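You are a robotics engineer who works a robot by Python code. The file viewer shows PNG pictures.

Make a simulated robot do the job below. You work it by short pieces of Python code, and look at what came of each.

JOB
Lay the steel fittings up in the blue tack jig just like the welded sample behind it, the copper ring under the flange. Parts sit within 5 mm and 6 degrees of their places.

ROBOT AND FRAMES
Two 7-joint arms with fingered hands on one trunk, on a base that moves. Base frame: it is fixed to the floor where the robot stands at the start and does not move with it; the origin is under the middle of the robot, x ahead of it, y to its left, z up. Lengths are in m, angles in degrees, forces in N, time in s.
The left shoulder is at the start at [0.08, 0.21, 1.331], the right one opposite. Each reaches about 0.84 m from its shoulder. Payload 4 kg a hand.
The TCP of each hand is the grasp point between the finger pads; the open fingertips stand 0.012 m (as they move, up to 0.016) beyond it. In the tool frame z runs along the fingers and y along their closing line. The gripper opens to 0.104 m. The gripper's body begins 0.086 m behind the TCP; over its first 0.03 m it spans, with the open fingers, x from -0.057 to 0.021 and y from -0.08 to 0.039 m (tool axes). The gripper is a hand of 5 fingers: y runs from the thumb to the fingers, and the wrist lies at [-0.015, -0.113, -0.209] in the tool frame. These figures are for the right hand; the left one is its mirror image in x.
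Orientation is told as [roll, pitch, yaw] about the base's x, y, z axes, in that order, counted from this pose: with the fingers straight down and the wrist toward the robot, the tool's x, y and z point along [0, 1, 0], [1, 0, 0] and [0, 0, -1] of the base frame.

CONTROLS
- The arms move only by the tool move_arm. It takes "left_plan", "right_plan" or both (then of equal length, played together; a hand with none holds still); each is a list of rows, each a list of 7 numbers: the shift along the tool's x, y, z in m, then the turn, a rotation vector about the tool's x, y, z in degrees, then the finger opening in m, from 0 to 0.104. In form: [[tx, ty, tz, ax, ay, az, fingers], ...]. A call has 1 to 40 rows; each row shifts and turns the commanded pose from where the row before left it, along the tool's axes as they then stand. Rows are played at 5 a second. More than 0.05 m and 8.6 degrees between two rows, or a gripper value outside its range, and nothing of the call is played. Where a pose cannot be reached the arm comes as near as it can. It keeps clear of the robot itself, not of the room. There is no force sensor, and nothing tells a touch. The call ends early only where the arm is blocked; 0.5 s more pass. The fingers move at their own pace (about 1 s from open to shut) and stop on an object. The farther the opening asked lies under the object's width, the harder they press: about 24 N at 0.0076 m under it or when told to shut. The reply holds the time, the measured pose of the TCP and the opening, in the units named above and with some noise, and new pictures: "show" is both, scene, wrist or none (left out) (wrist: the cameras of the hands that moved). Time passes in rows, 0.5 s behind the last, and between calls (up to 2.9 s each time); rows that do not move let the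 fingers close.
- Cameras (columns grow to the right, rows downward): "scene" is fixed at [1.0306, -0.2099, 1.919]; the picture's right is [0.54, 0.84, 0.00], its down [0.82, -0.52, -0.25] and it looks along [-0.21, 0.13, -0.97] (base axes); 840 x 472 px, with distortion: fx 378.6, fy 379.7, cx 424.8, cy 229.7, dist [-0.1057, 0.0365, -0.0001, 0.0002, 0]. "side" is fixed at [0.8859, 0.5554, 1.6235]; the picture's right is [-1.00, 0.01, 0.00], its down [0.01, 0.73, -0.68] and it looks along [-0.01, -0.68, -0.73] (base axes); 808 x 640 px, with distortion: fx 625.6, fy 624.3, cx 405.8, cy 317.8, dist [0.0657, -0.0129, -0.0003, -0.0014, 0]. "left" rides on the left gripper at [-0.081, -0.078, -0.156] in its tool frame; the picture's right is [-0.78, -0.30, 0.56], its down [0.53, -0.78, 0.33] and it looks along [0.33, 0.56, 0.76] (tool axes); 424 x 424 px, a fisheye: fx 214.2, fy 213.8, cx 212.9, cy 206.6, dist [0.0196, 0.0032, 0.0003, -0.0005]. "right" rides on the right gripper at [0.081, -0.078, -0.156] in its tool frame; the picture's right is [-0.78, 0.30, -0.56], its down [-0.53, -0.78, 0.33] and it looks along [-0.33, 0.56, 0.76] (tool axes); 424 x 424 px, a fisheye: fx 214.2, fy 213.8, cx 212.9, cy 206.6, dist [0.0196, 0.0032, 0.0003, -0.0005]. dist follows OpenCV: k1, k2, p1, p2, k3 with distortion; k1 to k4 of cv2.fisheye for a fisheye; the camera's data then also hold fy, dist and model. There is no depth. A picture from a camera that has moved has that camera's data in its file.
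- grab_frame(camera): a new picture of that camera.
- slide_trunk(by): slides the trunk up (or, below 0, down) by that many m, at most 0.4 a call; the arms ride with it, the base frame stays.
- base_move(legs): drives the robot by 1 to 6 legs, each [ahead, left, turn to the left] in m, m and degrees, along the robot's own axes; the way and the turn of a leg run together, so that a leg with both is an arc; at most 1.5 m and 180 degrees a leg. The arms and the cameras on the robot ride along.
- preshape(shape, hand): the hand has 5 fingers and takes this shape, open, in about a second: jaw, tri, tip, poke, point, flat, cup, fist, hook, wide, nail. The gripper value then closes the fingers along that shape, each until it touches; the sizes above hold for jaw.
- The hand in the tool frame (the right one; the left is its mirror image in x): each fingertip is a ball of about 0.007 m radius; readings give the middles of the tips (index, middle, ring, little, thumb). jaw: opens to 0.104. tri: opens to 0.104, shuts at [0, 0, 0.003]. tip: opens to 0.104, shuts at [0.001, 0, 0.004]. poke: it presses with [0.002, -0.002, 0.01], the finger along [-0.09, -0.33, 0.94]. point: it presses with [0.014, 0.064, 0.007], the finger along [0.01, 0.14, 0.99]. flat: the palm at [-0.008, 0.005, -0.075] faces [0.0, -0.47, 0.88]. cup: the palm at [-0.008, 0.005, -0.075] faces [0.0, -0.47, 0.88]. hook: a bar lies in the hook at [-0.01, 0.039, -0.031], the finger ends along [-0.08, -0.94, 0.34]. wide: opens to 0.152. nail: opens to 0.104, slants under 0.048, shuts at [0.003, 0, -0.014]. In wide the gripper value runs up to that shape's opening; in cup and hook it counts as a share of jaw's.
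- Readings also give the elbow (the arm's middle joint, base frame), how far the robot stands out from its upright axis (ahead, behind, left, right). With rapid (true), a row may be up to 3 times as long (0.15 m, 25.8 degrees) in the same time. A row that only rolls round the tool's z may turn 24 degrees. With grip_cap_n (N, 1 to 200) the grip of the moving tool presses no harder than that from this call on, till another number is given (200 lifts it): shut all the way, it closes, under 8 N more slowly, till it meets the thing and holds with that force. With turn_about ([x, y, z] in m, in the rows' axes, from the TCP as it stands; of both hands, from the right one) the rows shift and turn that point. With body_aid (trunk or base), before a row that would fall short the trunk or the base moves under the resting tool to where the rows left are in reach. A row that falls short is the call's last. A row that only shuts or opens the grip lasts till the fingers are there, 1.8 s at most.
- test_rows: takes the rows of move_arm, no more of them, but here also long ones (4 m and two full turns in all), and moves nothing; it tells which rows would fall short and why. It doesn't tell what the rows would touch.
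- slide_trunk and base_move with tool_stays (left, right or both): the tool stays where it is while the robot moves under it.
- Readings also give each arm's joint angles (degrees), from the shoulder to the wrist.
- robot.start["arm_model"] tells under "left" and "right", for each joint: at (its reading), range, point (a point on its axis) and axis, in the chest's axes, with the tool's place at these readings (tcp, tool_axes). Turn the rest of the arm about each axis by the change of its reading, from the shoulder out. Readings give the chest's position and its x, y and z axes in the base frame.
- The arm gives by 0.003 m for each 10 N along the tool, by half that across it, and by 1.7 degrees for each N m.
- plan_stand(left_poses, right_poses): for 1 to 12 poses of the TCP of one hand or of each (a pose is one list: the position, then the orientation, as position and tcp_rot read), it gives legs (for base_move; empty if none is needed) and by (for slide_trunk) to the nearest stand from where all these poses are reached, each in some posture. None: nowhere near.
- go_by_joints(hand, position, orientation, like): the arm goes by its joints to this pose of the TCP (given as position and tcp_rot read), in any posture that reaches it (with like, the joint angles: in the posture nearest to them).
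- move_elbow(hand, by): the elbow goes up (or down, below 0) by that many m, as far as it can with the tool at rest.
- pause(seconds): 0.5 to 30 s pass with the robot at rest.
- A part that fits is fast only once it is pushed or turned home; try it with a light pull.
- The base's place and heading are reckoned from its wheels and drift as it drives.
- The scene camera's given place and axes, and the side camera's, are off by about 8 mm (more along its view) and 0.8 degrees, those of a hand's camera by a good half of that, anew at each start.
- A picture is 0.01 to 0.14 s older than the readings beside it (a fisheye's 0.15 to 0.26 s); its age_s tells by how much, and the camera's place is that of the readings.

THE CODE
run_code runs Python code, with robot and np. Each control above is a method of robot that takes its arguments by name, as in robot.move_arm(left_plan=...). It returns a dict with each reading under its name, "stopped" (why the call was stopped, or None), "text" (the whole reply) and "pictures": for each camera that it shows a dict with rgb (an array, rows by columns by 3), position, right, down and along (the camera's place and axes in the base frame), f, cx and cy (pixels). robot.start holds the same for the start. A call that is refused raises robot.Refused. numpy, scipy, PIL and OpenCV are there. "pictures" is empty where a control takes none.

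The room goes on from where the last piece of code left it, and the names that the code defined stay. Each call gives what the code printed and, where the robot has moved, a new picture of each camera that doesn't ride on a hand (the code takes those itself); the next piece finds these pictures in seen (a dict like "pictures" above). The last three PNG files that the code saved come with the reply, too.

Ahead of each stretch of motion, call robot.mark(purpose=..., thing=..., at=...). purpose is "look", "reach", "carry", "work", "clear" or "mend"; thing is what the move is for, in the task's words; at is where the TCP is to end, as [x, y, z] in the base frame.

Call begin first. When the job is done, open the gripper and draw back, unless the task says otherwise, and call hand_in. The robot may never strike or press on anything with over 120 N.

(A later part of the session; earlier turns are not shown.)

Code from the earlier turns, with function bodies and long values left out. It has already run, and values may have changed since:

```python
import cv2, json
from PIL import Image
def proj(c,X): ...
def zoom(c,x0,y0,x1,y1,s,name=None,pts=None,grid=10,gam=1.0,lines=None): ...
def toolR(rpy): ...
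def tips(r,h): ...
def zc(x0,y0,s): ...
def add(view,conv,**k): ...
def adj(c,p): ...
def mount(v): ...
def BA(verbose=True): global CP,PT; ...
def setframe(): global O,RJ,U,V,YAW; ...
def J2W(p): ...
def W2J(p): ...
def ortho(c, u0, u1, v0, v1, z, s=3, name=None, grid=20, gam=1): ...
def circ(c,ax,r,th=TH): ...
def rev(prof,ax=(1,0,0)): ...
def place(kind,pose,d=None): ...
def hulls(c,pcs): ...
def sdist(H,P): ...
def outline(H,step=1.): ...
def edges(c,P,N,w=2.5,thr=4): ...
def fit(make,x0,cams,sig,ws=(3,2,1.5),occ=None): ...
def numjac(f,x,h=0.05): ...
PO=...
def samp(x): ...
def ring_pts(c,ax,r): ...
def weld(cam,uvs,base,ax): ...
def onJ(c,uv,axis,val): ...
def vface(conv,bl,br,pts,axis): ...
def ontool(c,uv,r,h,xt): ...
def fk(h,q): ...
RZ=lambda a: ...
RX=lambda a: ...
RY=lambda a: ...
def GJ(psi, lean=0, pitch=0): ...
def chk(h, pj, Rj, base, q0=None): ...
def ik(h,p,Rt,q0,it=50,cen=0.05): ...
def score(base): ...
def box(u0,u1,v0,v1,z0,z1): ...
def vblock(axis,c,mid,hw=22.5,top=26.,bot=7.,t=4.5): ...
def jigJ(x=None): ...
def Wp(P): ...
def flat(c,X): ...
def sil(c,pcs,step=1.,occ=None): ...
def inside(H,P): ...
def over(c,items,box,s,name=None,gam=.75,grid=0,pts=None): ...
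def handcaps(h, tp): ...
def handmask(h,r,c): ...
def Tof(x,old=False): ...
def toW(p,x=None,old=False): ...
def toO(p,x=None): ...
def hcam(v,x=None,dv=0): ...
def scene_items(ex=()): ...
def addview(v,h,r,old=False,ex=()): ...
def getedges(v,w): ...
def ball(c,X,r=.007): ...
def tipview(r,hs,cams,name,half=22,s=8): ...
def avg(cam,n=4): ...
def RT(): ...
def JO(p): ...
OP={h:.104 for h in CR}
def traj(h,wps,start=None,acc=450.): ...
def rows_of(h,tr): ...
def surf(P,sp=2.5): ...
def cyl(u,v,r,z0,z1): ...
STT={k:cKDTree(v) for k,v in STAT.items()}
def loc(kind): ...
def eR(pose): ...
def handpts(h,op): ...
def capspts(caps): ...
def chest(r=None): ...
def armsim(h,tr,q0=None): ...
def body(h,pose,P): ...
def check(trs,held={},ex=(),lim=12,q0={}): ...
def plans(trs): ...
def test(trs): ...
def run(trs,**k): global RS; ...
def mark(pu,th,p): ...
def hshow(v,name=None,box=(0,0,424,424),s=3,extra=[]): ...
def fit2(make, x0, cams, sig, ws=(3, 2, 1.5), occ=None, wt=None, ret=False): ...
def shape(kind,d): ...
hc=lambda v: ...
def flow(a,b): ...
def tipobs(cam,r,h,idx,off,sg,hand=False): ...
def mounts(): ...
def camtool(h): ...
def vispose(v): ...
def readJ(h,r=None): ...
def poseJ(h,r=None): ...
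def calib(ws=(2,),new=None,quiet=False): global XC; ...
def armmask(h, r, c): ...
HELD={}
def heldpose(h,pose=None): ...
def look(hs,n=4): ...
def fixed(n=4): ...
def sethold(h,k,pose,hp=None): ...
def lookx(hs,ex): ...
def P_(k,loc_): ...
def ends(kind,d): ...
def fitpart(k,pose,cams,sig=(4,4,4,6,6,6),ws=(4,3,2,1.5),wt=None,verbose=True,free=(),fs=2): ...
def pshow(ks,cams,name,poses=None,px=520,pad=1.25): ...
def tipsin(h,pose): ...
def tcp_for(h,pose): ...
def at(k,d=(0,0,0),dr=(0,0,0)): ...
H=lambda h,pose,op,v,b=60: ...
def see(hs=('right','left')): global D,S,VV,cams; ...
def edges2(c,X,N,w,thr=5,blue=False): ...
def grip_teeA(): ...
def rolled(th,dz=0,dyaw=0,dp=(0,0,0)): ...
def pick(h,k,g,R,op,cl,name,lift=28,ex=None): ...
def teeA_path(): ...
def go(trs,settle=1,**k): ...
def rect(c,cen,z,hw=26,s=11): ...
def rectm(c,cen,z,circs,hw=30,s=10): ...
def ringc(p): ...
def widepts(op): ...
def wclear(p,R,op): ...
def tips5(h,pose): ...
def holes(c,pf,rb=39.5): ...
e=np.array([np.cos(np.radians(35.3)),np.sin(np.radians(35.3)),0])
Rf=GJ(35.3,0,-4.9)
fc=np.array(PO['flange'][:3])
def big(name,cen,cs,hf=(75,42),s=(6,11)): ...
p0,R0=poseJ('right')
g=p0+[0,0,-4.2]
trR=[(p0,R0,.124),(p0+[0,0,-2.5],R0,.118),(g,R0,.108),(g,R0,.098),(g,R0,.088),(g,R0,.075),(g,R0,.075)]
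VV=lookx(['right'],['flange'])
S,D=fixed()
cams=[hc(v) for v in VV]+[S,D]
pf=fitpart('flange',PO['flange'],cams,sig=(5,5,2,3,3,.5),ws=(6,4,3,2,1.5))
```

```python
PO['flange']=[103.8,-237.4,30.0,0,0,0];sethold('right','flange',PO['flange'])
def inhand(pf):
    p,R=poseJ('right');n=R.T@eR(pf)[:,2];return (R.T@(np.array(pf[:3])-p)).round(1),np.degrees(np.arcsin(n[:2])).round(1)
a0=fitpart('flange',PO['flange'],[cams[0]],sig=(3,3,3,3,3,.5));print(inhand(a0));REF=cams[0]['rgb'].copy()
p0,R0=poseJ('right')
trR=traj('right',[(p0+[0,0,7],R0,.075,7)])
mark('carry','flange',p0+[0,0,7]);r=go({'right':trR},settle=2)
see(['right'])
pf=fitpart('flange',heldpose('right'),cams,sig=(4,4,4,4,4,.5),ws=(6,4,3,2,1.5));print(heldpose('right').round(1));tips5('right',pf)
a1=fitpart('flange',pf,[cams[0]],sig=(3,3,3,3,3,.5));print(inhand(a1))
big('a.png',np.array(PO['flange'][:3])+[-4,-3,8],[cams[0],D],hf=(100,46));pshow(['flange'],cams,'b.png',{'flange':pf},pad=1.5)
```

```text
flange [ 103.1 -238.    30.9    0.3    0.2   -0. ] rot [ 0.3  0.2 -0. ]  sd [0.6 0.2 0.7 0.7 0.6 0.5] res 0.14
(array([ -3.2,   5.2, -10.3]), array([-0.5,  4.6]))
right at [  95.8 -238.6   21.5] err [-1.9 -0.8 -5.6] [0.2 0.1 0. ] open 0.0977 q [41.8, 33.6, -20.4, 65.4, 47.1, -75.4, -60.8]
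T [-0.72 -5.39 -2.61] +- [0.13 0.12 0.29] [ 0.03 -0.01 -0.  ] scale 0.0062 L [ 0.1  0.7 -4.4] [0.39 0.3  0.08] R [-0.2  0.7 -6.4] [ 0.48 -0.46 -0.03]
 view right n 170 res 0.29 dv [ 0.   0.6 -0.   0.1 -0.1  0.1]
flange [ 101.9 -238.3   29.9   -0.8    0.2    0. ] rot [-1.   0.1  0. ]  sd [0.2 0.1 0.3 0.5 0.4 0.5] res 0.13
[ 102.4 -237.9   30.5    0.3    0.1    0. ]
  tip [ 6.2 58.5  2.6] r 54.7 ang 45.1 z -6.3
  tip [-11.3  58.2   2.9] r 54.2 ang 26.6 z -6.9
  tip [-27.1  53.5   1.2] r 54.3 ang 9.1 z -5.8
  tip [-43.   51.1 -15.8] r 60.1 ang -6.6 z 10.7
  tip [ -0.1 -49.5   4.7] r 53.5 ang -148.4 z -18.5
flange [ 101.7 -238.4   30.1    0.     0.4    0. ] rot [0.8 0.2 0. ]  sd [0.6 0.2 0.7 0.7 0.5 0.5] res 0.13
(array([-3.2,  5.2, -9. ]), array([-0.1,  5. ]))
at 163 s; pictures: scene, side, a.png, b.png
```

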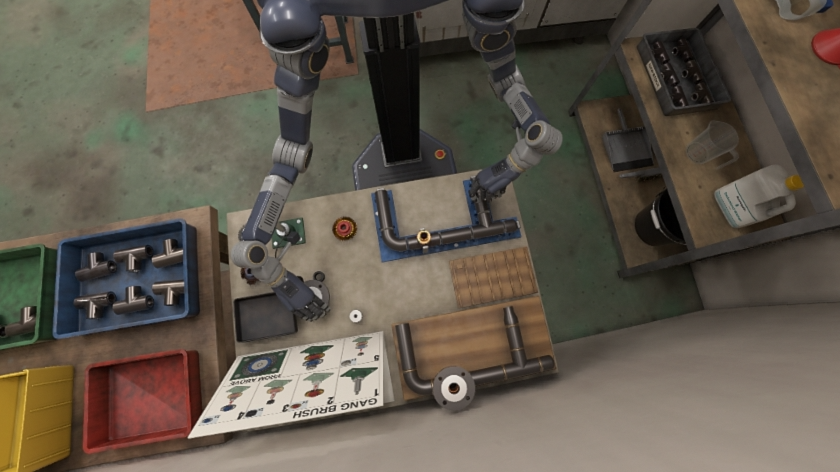

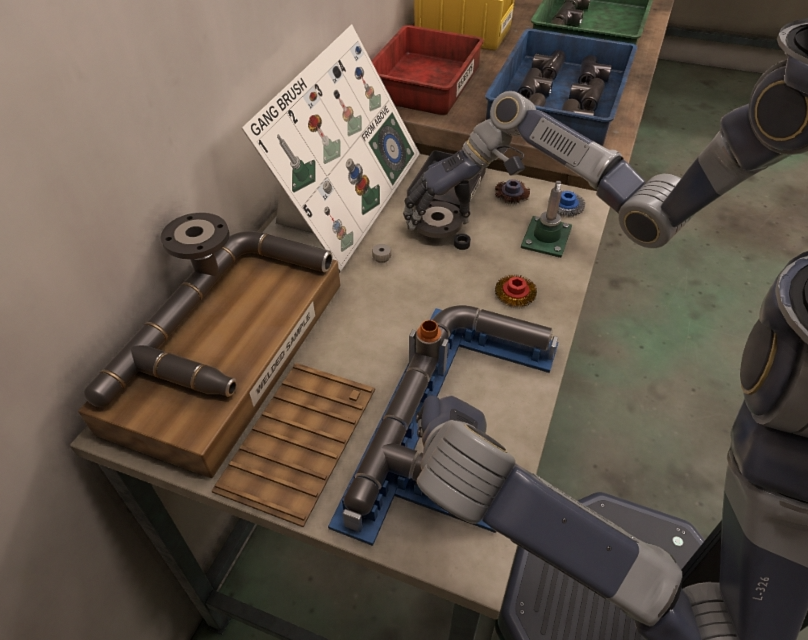

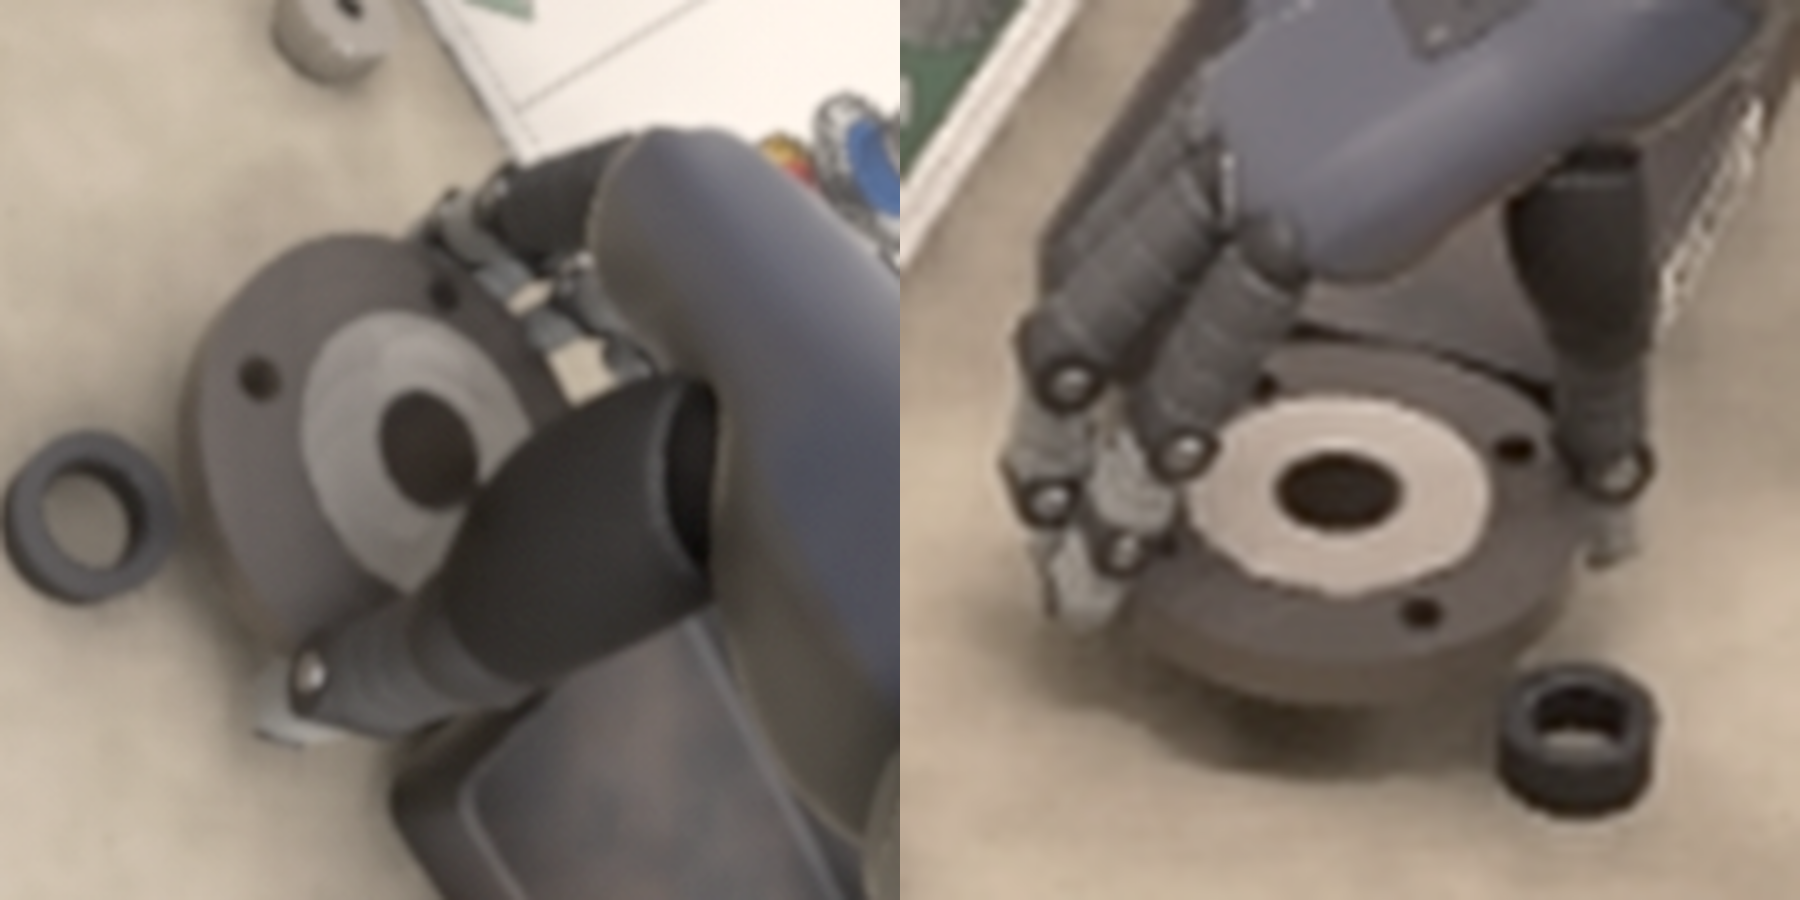

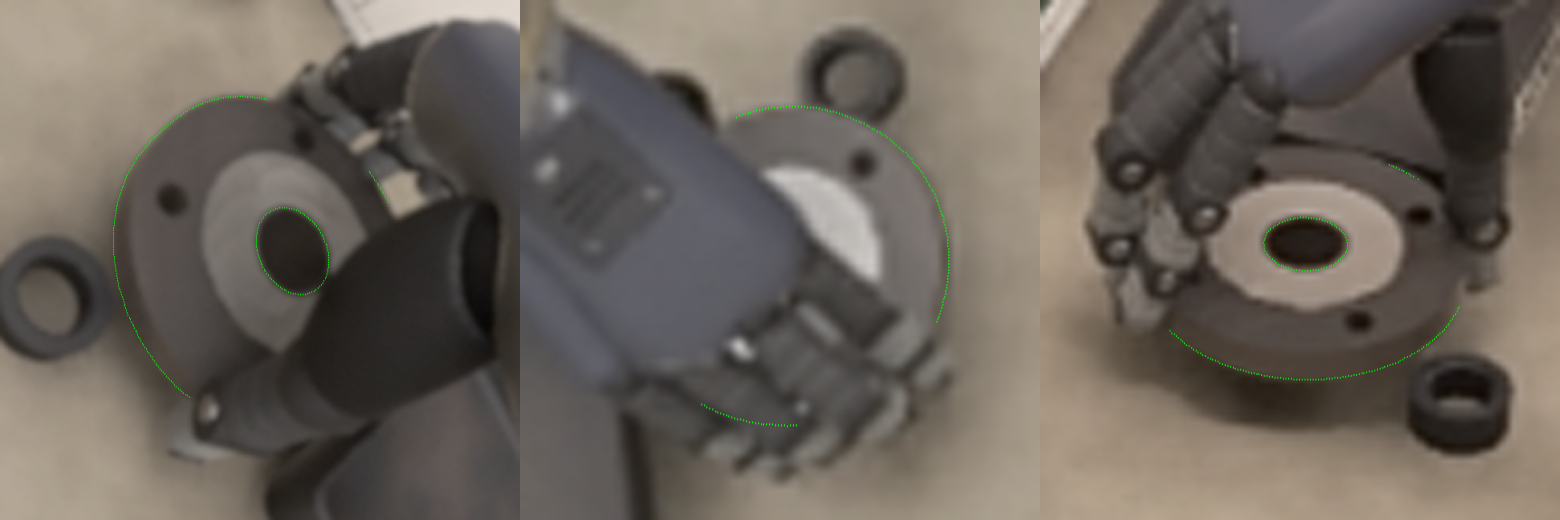

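```python
p0,R0=poseJ('right')
trR=traj('right',[(p0+[0,0,6],R0,.075,7)])
mark('carry','flange',p0+[0,0,6]);r=go({'right':trR},settle=2)
see(['right'])
pf=fitpart('flange',heldpose('right'),cams,sig=(4,4,4,4,4,.5),ws=(6,4,3,2,1.5));print(heldpose('right').round(1));tips5('right',pf)
a2=fitpart('flange',pf,[cams[0]],sig=(3,3,3,3,3,.5));print(inhand(a2))
big('a.png',np.array(PO['flange'][:3])+[-4,-3,8],[cams[0],D],hf=(100,46));pshow(['flange'],cams,'b.png',{'flange':pf},pad=1.5)
```

```text
right at [  96.7 -239.    30.3] err [ 0.4 -0.7  3.5] [-0.2  0.   0.1] open 0.0977 q [41.8, 34.0, -20.3, 66.6, 46.9, -76.4, -59.8]
T [-0.72 -5.39 -2.62] +- [0.13 0.12 0.29] [ 0.03 -0.01 -0.  ] scale 0.0063 L [ 0.1  0.7 -4.4] [0.39 0.3  0.08] R [-0.2  0.7 -6.4] [ 0.48 -0.46 -0.03]
 view right n 175 res 0.33 dv [ 0.2 -0.6 -0.5 -0.3  0.1 -0.4]
flange [ 102.8 -239.    38.    -1.8   -0.1    0.1] rot [-2.  -0.2  0. ]  sd [0.2 0.1 0.3 0.6 0.4 0.5] res 0.19
[ 102.9 -238.3   39.6    0.2    0.1    0.1]
  tip [ 5.9 59.6  2.5] r 55.8 ang 45.1 z -4.6
  tip [-11.2  58.1   4.5] r 54.2 ang 27.4 z -7.2
  tip [-27.1  53.5   1.2] r 54.0 ang 9.6 z -4.8
  tip [-43.   51.1 -15.8] r 59.8 ang -6.4 z 11.4
  tip [ -0.1 -49.5   4.7] r 53.6 ang -149.2 z -17.7
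flange [ 102.2 -239.2   38.8   -1.7    0.4    0.1] rot [0.2 0.5 0. ]  sd [0.5 0.1 0.7 0.6 0.5 0.5] res 0.13
(array([-3.5,  4.8, -8.7]), array([1.2, 5.9]))
at 164 s; pictures: scene, side, a.png, b.png
```

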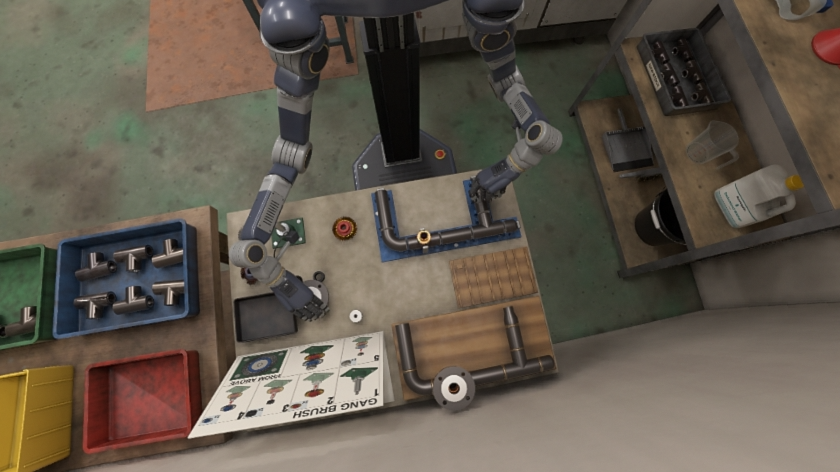

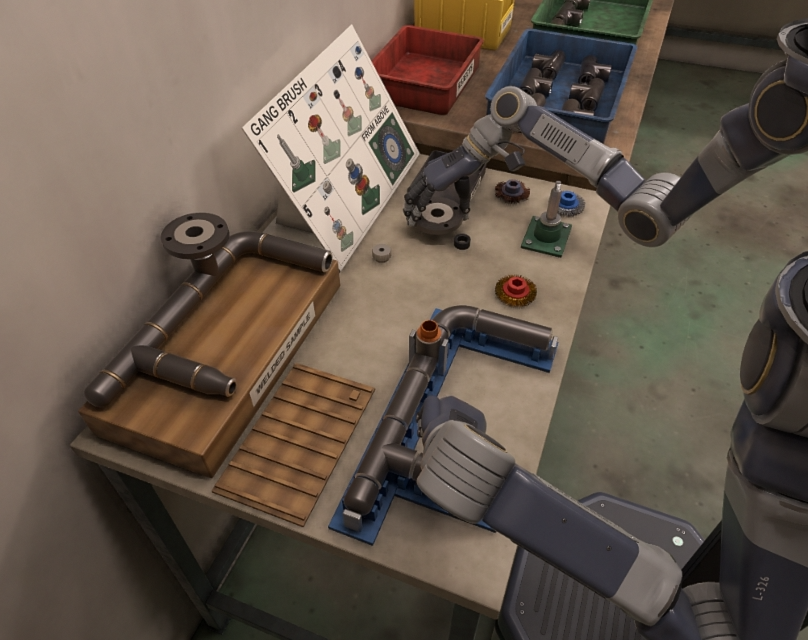

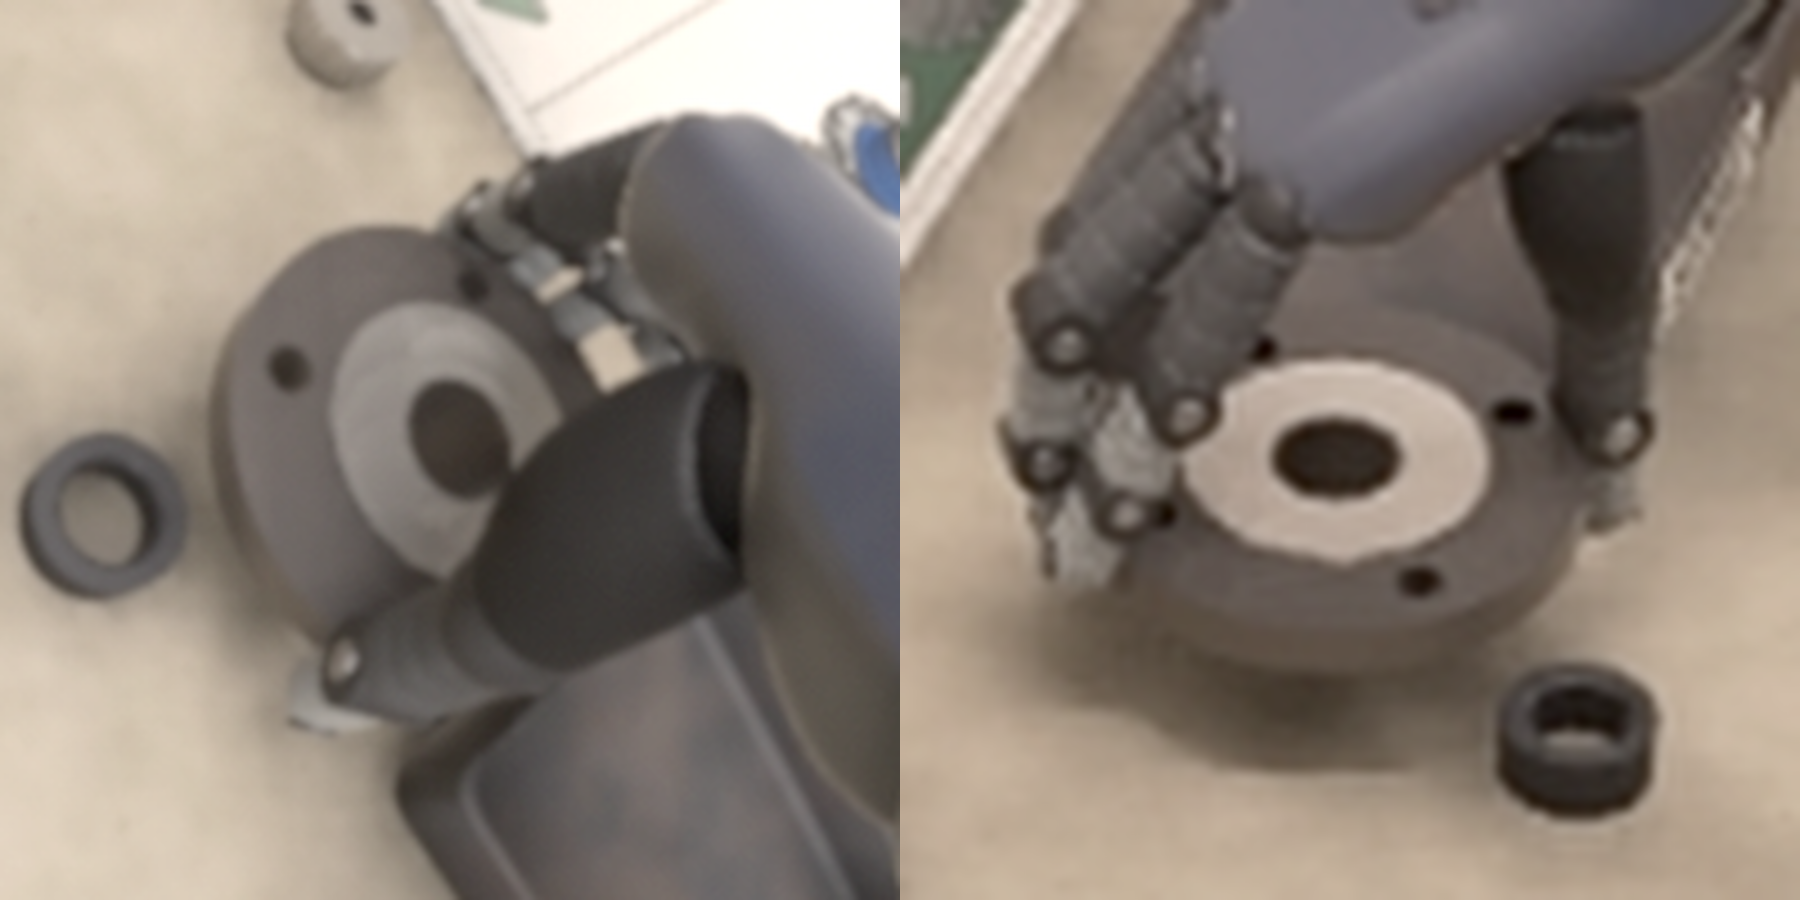

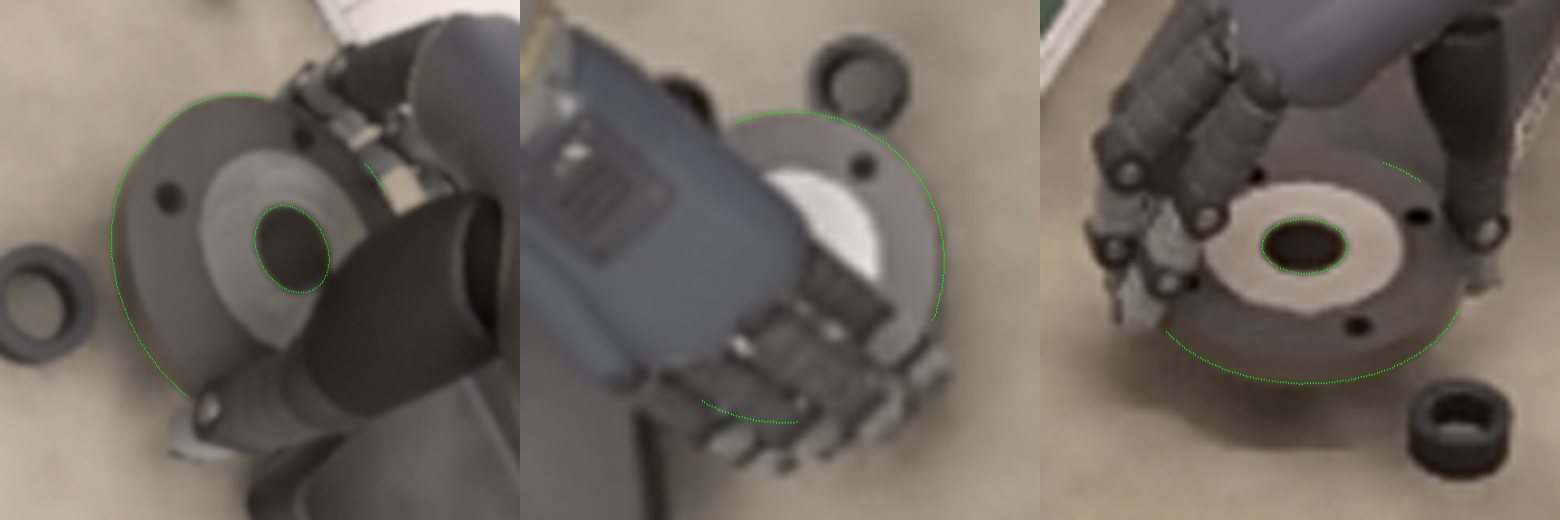

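```python
im2=cams[0]['rgb'].copy()
RS=robot.pause(seconds=2.0)
see(['right'])
a3=fitpart('flange',a2,[cams[0]],sig=(3,3,3,3,3,.5));print(inhand(a3));tips5('right',a3)
def shift(a,b,p,h=14):
    x,y=np.round(p).astype(int);A=a[y-h:y+h,x-h:x+h].astype(np.float32).mean(2);B=b[y-h:y+h,x-h:x+h].astype(np.float32).mean(2)
    W=np.eye(2,3,dtype=np.float32);cc,W=cv2.findTransformECC(A,B,W,cv2.MOTION_TRANSLATION,(3,100,1e-6),None,1);return W[:,2].round(2)
def feats(c,pf): return proj(c,J2W((np.array(pf[:3])+np.array([[0,0,0],[-28,28,-1.5],[28,28,-1.5]]))/1000))
F=feats(cams[0],a3)
for nm,a,b in(('start->lifted',REF,im2),('lifted->2s later',im2,cams[0]['rgb'])):print(nm,[shift(a,b,F[0],16),shift(a,b,F[1],8),shift(a,b,F[2],6)])
im3=cams[0]['rgb'].copy()
```

```text
T [-0.72 -5.39 -2.62] +- [0.13 0.12 0.29] [ 0.03 -0.01 -0.  ] scale 0.0063 L [ 0.1  0.7 -4.4] [0.39 0.29 0.08] R [-0.2  0.7 -6.4] [ 0.48 -0.46 -0.03]
 view right n 175 res 0.28 dv [ 0.1 -0.5 -0.4 -0.2  0.1 -0.3]
flange [ 102.3 -239.3   38.3   -2.8    0.4    0.1] rot [-1.1  0.  -0. ]  sd [0.5 0.2 0.7 0.6 0.5 0.5] res 0.13
(array([-3.7,  4.9, -8.2]), array([2.1, 6.6]))
  tip [ 5.9 59.6  2.5] r 56.4 ang 45.1 z -3.9
  tip [-11.4  58.    2.8] r 54.5 ang 27.2 z -5.0
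  tip [-27.1  53.5   1.2] r 54.6 ang 9.9 z -4.5
  tip [-43.   51.1 -15.8] r 60.1 ang -6.3 z 11.5
  tip [ -0.1 -49.5   4.7] r 52.7 ang -149.5 z -18.9
start->lifted [array([-0.68,  0.74], dtype=float32), array([-0.99,  1.2 ], dtype=float32), array([-1.12,  1.25], dtype=float32)]
lifted->2s later [array([-0.1 ,  0.28], dtype=float32), array([-0.25,  0.37], dtype=float32), array([-0.16,  0.56], dtype=float32)]
at 166 s; pictures: scene, side
```

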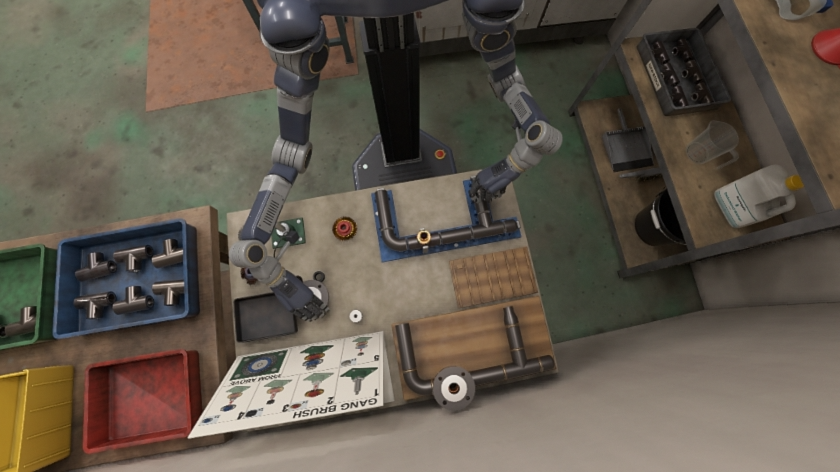

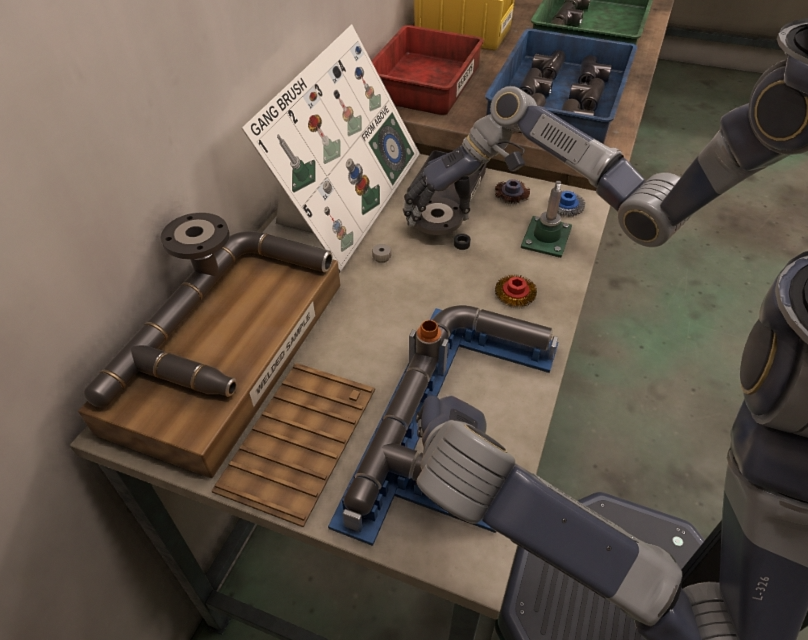

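```python
def armnow(h):
    cp,cR=chest(RS);P=fk(h,RS[h+'_joint angles'])[2]@cR.T*1000+cp
    X,rad,I=body(h,poseJ(h)+(min(OP[h],.104),),P)
    return P.round(),{k:round(float((t.query(X)[0]-rad).min()),1) for k,t in STT.items()}
print(armnow('right'))
fc=np.array([102.5,-239,30.2]);R2=GJ(35.3,0,-7.6)
g2=fc+e*14.5+R2[:,0]*3+[0,0,-16.3]
p0,R0=poseJ('right')
tr=traj('right',[(p0+[0,0,-9],R0,.1,15,0),(g2,R2,.104,30)])
check({'right':tr},ex=['flange'],lim=45);print(wclear(g2,R2,136));test({'right':tr})
```

```text
(array([[-382., -109.,  493.],
       [-382., -110.,  423.],
       [-344., -143.,  348.],
       [-273., -216.,  164.],
       [-187., -248.,  198.],
       [  -1., -327.,  229.],
       [  37., -301.,  176.]]), {'jig': 193.1, 'board': 188.7, 'rack': 356.3, 'sample': 200.0, 'poster': 85.0, 'tray': 18.5, 'arbor': 23.4, 'bits': 32.0})
right 7 rows; ik err 0.0 margin 39 q [ 45.  35. -29.  62.  54. -69. -61.] elbow [-276. -228.  168.] {'tray': (15.8, 'th2', 4), 'arbor': (12.1, 'fore', 7), 'bits': (28.2, 'th2', 7), 'table': (-0.6, 'th1', 7)}
arm-arm (316, 'upper', 'upper', 0)
{'poster': 41.5, 'tray': 16.9, 'bits': 32.5}
every row is in reach
right fingertips at the last pose, as now bent (base frame): [[0.871, -0.403, 0.846], [0.874, -0.42, 0.846], [0.873, -0.437, 0.847], [0.872, -0.453, 0.864], [0.768, -0.433, 0.83]]
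at 166 s; pictures: scene, side
```

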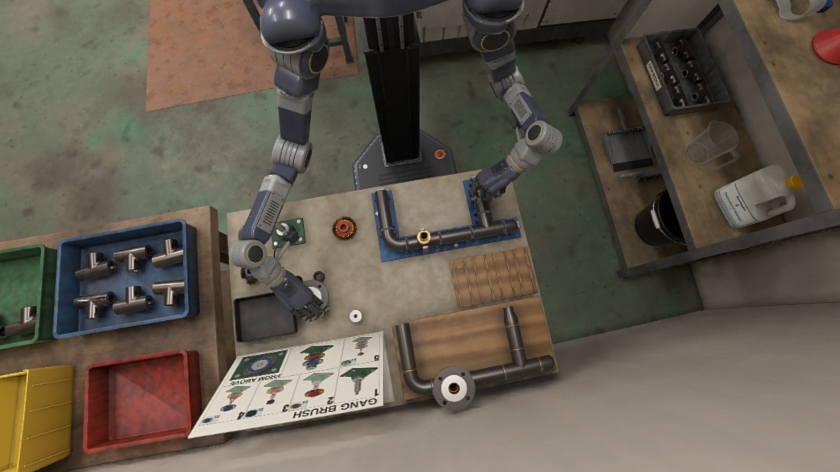

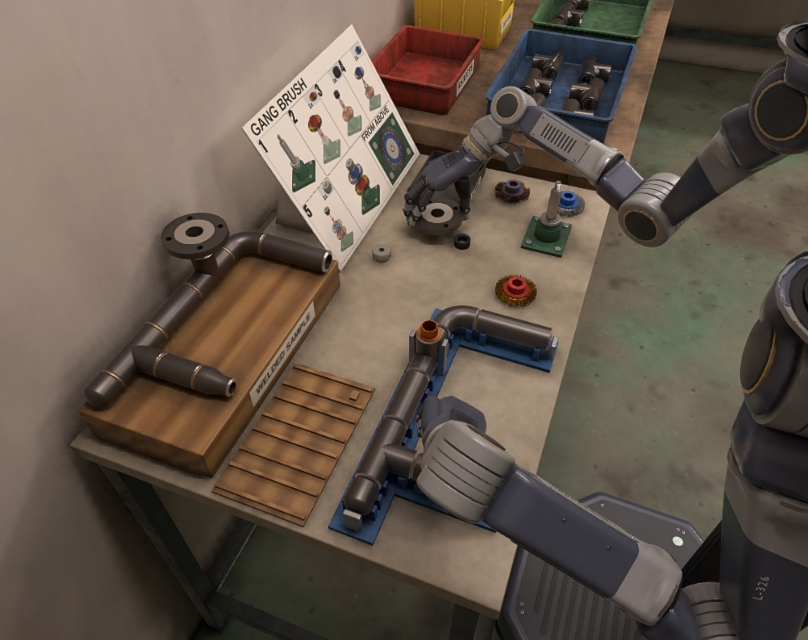

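```python
sethold('right','flange',[102.6,-239.1,38.0,-2.6,0.2,0])
p0,R0=poseJ('right');f0=np.array([102.6,-239.1,38.0]);f1=np.array([96,-72,30.2])
d=lambda f:p0+np.array(f)-f0
w=[(d([113,-200,45]),R0,.075,150,25),(d([100,-92,44]),R0,.075,150,18),(d(f1+[0,0,5]),R0,.075,80,3),(d(f1+[0,0,-2.8]),R0,.075,30)]
tr=traj('right',w);n1=len(tr)
pl_=tr[-1][0];g2=f1+e*11+R2[:,0]*3+[0,0,-15]
tr+=[(pl_,R0,.075),(pl_,R0,.100),(pl_,R0,.118),(pl_,R0,.136)]
tr+=traj('right',[(g2,R2,.140,35)],start=tr[-1])[1:]
print(n1,len(tr),wclear(g2,R2,140),wclear(pl_,R0,136));check({'right':tr[:n1]},held=HELD,lim=25);test({'right':tr})
```

```text
10 17 {'board': 25.4, 'sample': 37.8} {'board': 41.1, 'bits': 47.5}
right 9 rows; ik err 0.0 margin 39 q [ 34.  25. -37.  81.  38. -65. -35.] elbow [-298. -182.  144.] {'tray': (18.5, 'th1', 0), 'arbor': (23.9, 'fore', 0), 'table': (8.9, 'th1', 9), 'held-tray': (3.5, 0), 'held-bits': (14.0, 0), 'bits': (12.0, 'th1', 3)}
arm-arm (286, 'mid3', 'cam', 9)
every row is in reach
right fingertips at the last pose, as now bent (base frame): [[0.925, -0.246, 0.847], [0.928, -0.263, 0.847], [0.927, -0.28, 0.848], [0.926, -0.296, 0.865], [0.822, -0.276, 0.831]]
at 166 s; pictures: scene, side
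```

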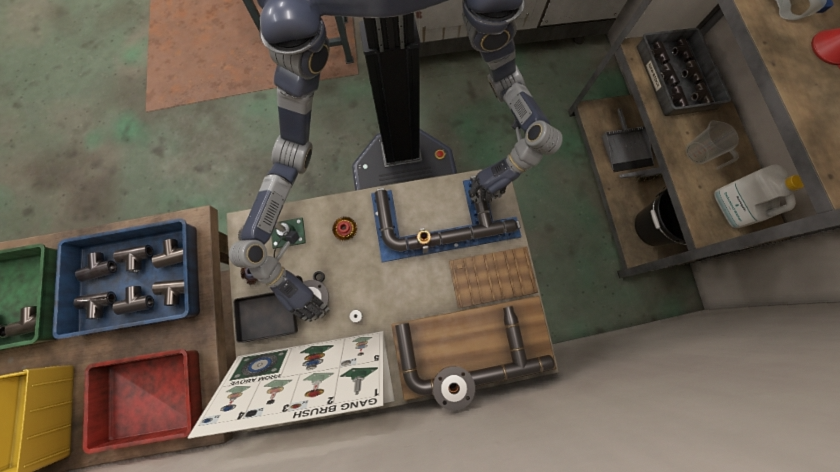

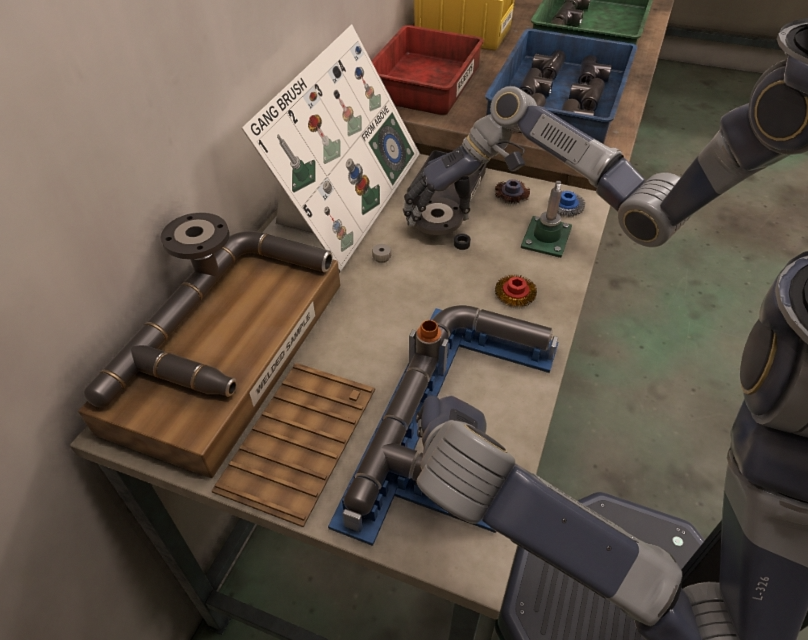

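```python
mark('mend','flange',pl_);r=go({'right':tr[:n1]},settle=1)
see(['right'])
pf=fitpart('flange',heldpose('right'),cams,sig=(4,4,4,4,4,.5),ws=(6,4,3,2,1.5));print(heldpose('right').round(1));tips5('right',pf)
a4=fitpart('flange',pf,[cams[0]],sig=(3,3,3,3,3,.5));print(inhand(a4))
big('a.png',pf[:3]+[-4,-3,8],[cams[0],D],hf=(100,50))
```

```text
right at [ 89.1 -70.3  23.8] err [-1.1  1.3  4.6] [ 0.1 -0.4 -0.3] open 0.0969 q [28.4, 22.7, -28.3, 81.8, 35.2, -67.2, -37.4]
T [-0.71 -5.39 -2.61] +- [0.13 0.12 0.29] [ 0.03 -0.01 -0.  ] scale 0.0063 L [ 0.1  0.6 -4.4] [0.39 0.3  0.08] R [-0.2  0.7 -6.4] [ 0.48 -0.46 -0.03]
 view right n 443 res 0.38 dv [-0.7  0.3 -0.4  0.1  0.4  0.4]
flange [ 95.2 -72.2  29.8  -2.9   0.1  -0.2] rot [-0.3  0.3 -0. ]  sd [0.2 0.1 0.3 0.6 0.5 0.5] res 0.15
[ 94.4 -71.8  31.4  -2.5  -0.2  -0.2]
  tip [ 5.9 59.6  2.5] r 55.7 ang 46.0 z -1.8
  tip [-11.4  58.    2.8] r 53.6 ang 27.8 z -3.0
  tip [-27.1  53.5   1.2] r 53.5 ang 10.2 z -2.5
  tip [-43.   51.1 -15.8] r 59.0 ang -6.3 z 13.5
  tip [ -0.1 -49.5   4.7] r 53.6 ang -150.1 z -17.1
flange [ 94.6 -72.3  30.4  -2.9   0.2  -0.2] rot [-0.   0.1  0. ]  sd [0.7 0.2 0.8 0.7 0.6 0.5] res 0.13
(array([-4.2,  5. , -6.8]), array([2.1, 6.9]))
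at 168 s; pictures: scene, side, a.png
```

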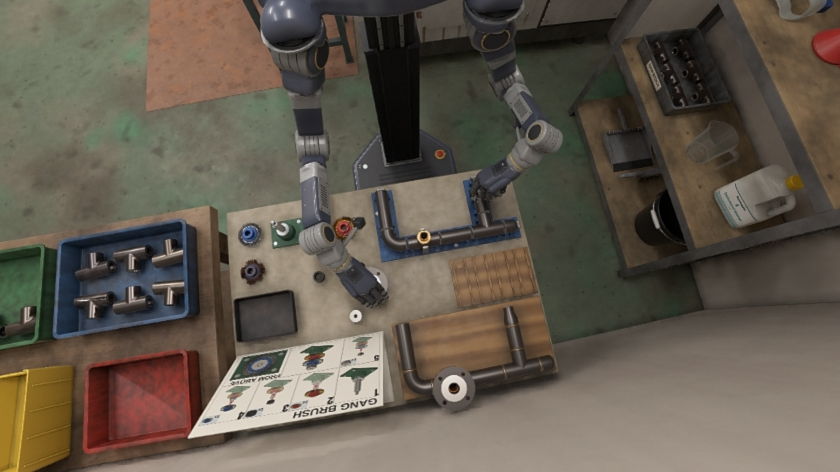

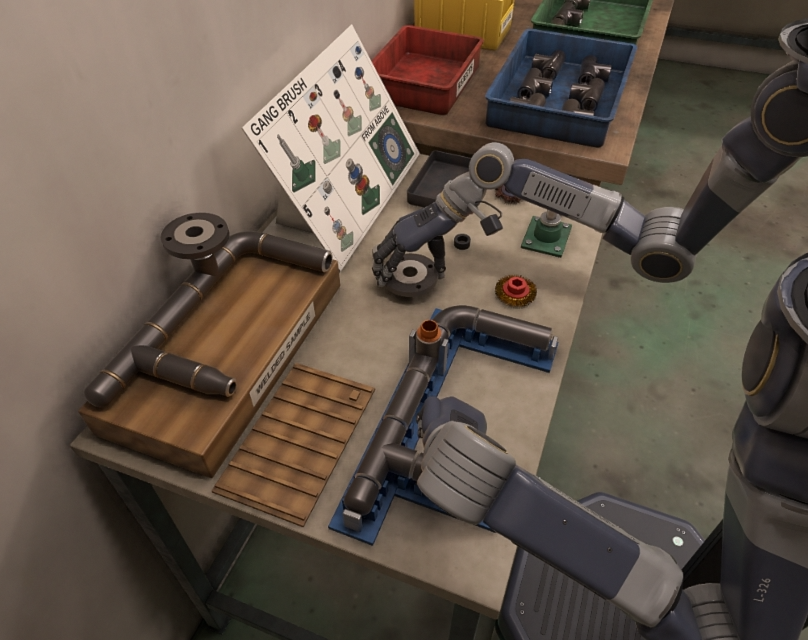

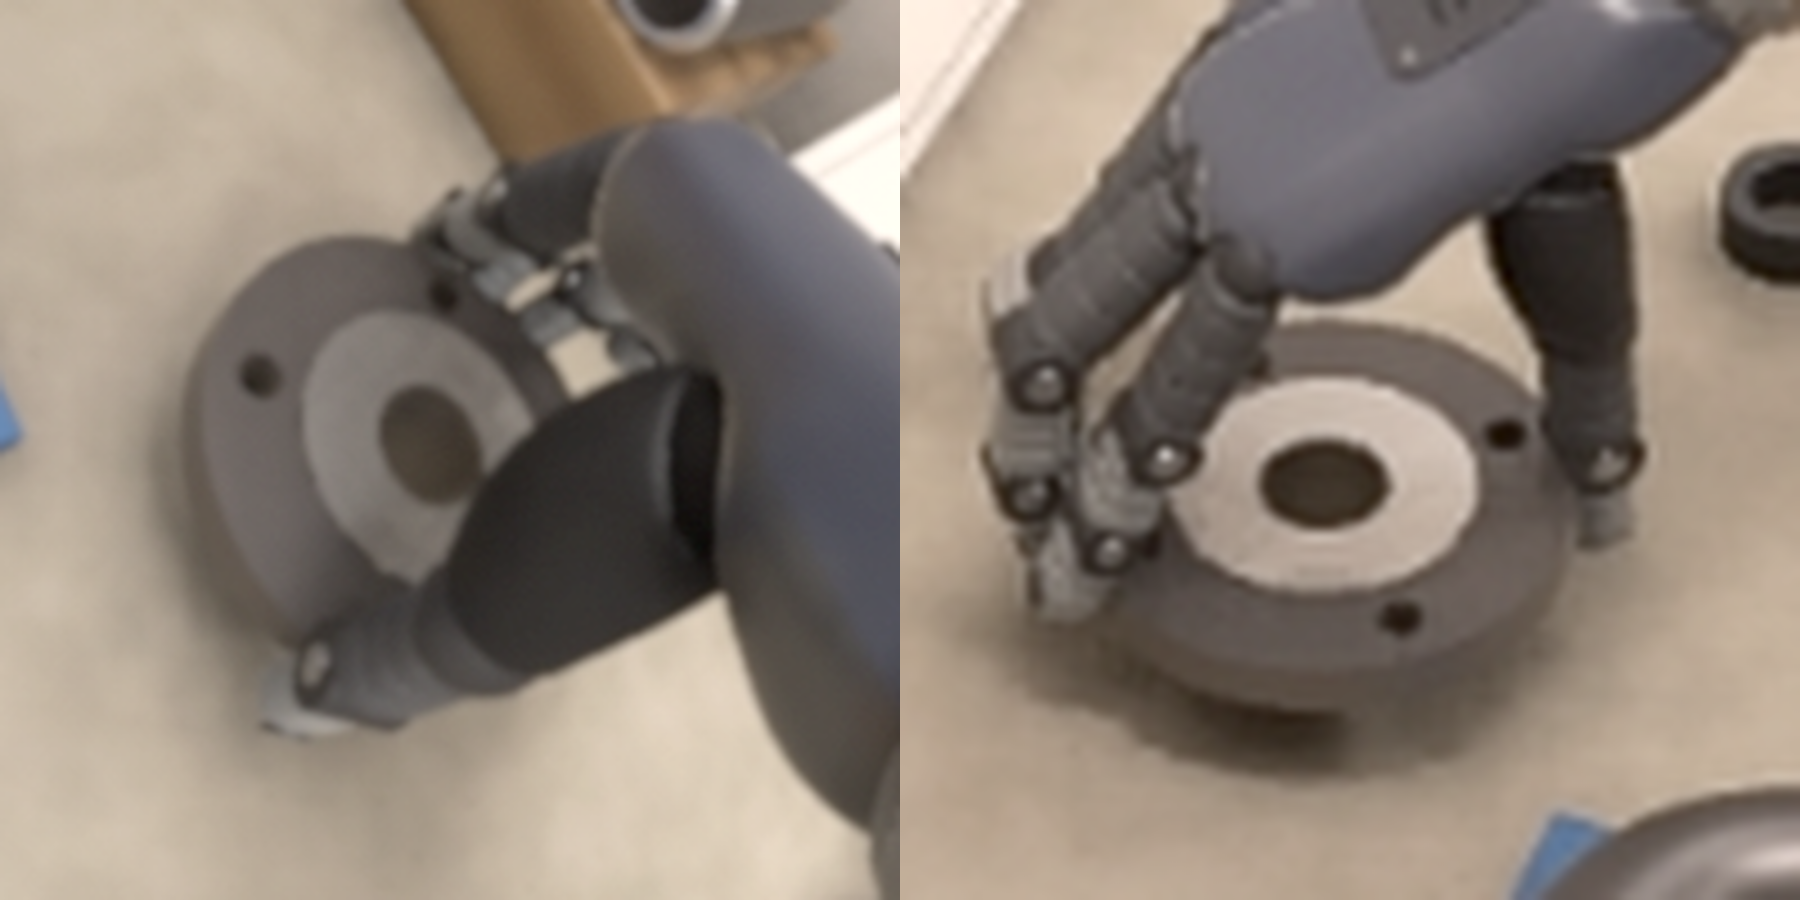

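```python
f1=np.array([95.2,-73.3,30.2]);g2=f1+e*11+R2[:,0]*3+[0,0,-13.5]
tr2=[(pl_,R0,.075),(pl_,R0,.100),(pl_,R0,.118),(pl_,R0,.136)]
tr2+=traj('right',[(g2,R2,.140,35)],start=tr2[-1])[1:]
mark('mend','flange',g2);r=go({'right':tr2},settle=2)
del HELD['right'];PO['flange']=[*f1,0,0,0]
VV=lookx(['right'],['flange']);S,D=fixed();cams=[hc(v) for v in VV]+[S,D]
pf=fitpart('flange',PO['flange'],cams,sig=(5,5,1,1,1,.5),ws=(6,4,3,2,1.5));tips5('right',pf)
for c in cams:print(holes(c,pf))
big('a.png',pf[:3]+[4,3,8],[cams[0],D],hf=(100,52))
```

```text
right at [100.7 -63.9  17.6] err [-1.7  0.6  0.9] [-0.1 -0.  -0.2] open 0.1398 q [27.3, 23.0, -28.0, 79.0, 37.3, -62.9, -39.1]
T [-0.72 -5.39 -2.62] +- [0.13 0.12 0.29] [ 0.03 -0.01 -0.  ] scale 0.0063 L [ 0.1  0.6 -4.4] [0.39 0.29 0.08] R [-0.2  0.7 -6.4] [ 0.48 -0.46 -0.03]
 view right n 504 res 0.52 dv [ 0.4 -0.2  0.4  0.3 -0.8 -0.1]
flange [ 93.9 -72.6  29.7  -0.   -0.1  -0. ] rot [-0.  -0.1 -0. ]  sd [0.2 0.1 0.2 0.4 0.3 0.5] res 0.23
  tip [ 6.8 76.6 -8.5] r 86.6 ang 41.8 z 5.9
  tip [-10.9  76.9  -8.2] r 86.7 ang 30.1 z 5.7
  tip [-28.1  76.4 -11.6] r 88.9 ang 18.9 z 9.0
  tip [-43.7  73.4 -32.9] r 89.3 ang 8.2 z 29.7
  tip [ -0.1 -78.1  -9.1] r 67.5 ang -147.6 z -13.8
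[(np.float64(43.0), np.float64(43.0), 17), (np.float64(134.0), np.float64(44.0), 37), (np.float64(215.5), np.float64(35.5), 8)]
[(np.float64(5.0), np.float64(5.0), 28), (np.float64(39.5), np.float64(39.5), 24), (np.float64(133.5), np.float64(43.5), 56)]
[(np.float64(41.5), np.float64(41.5), 38), (np.float64(133.0), np.float64(43.0), 39), (np.float64(224.5), np.float64(44.5), 27), (np.float64(314.0), np.float64(44.0), 46)]
at 172 s; pictures: scene, side, a.png
```

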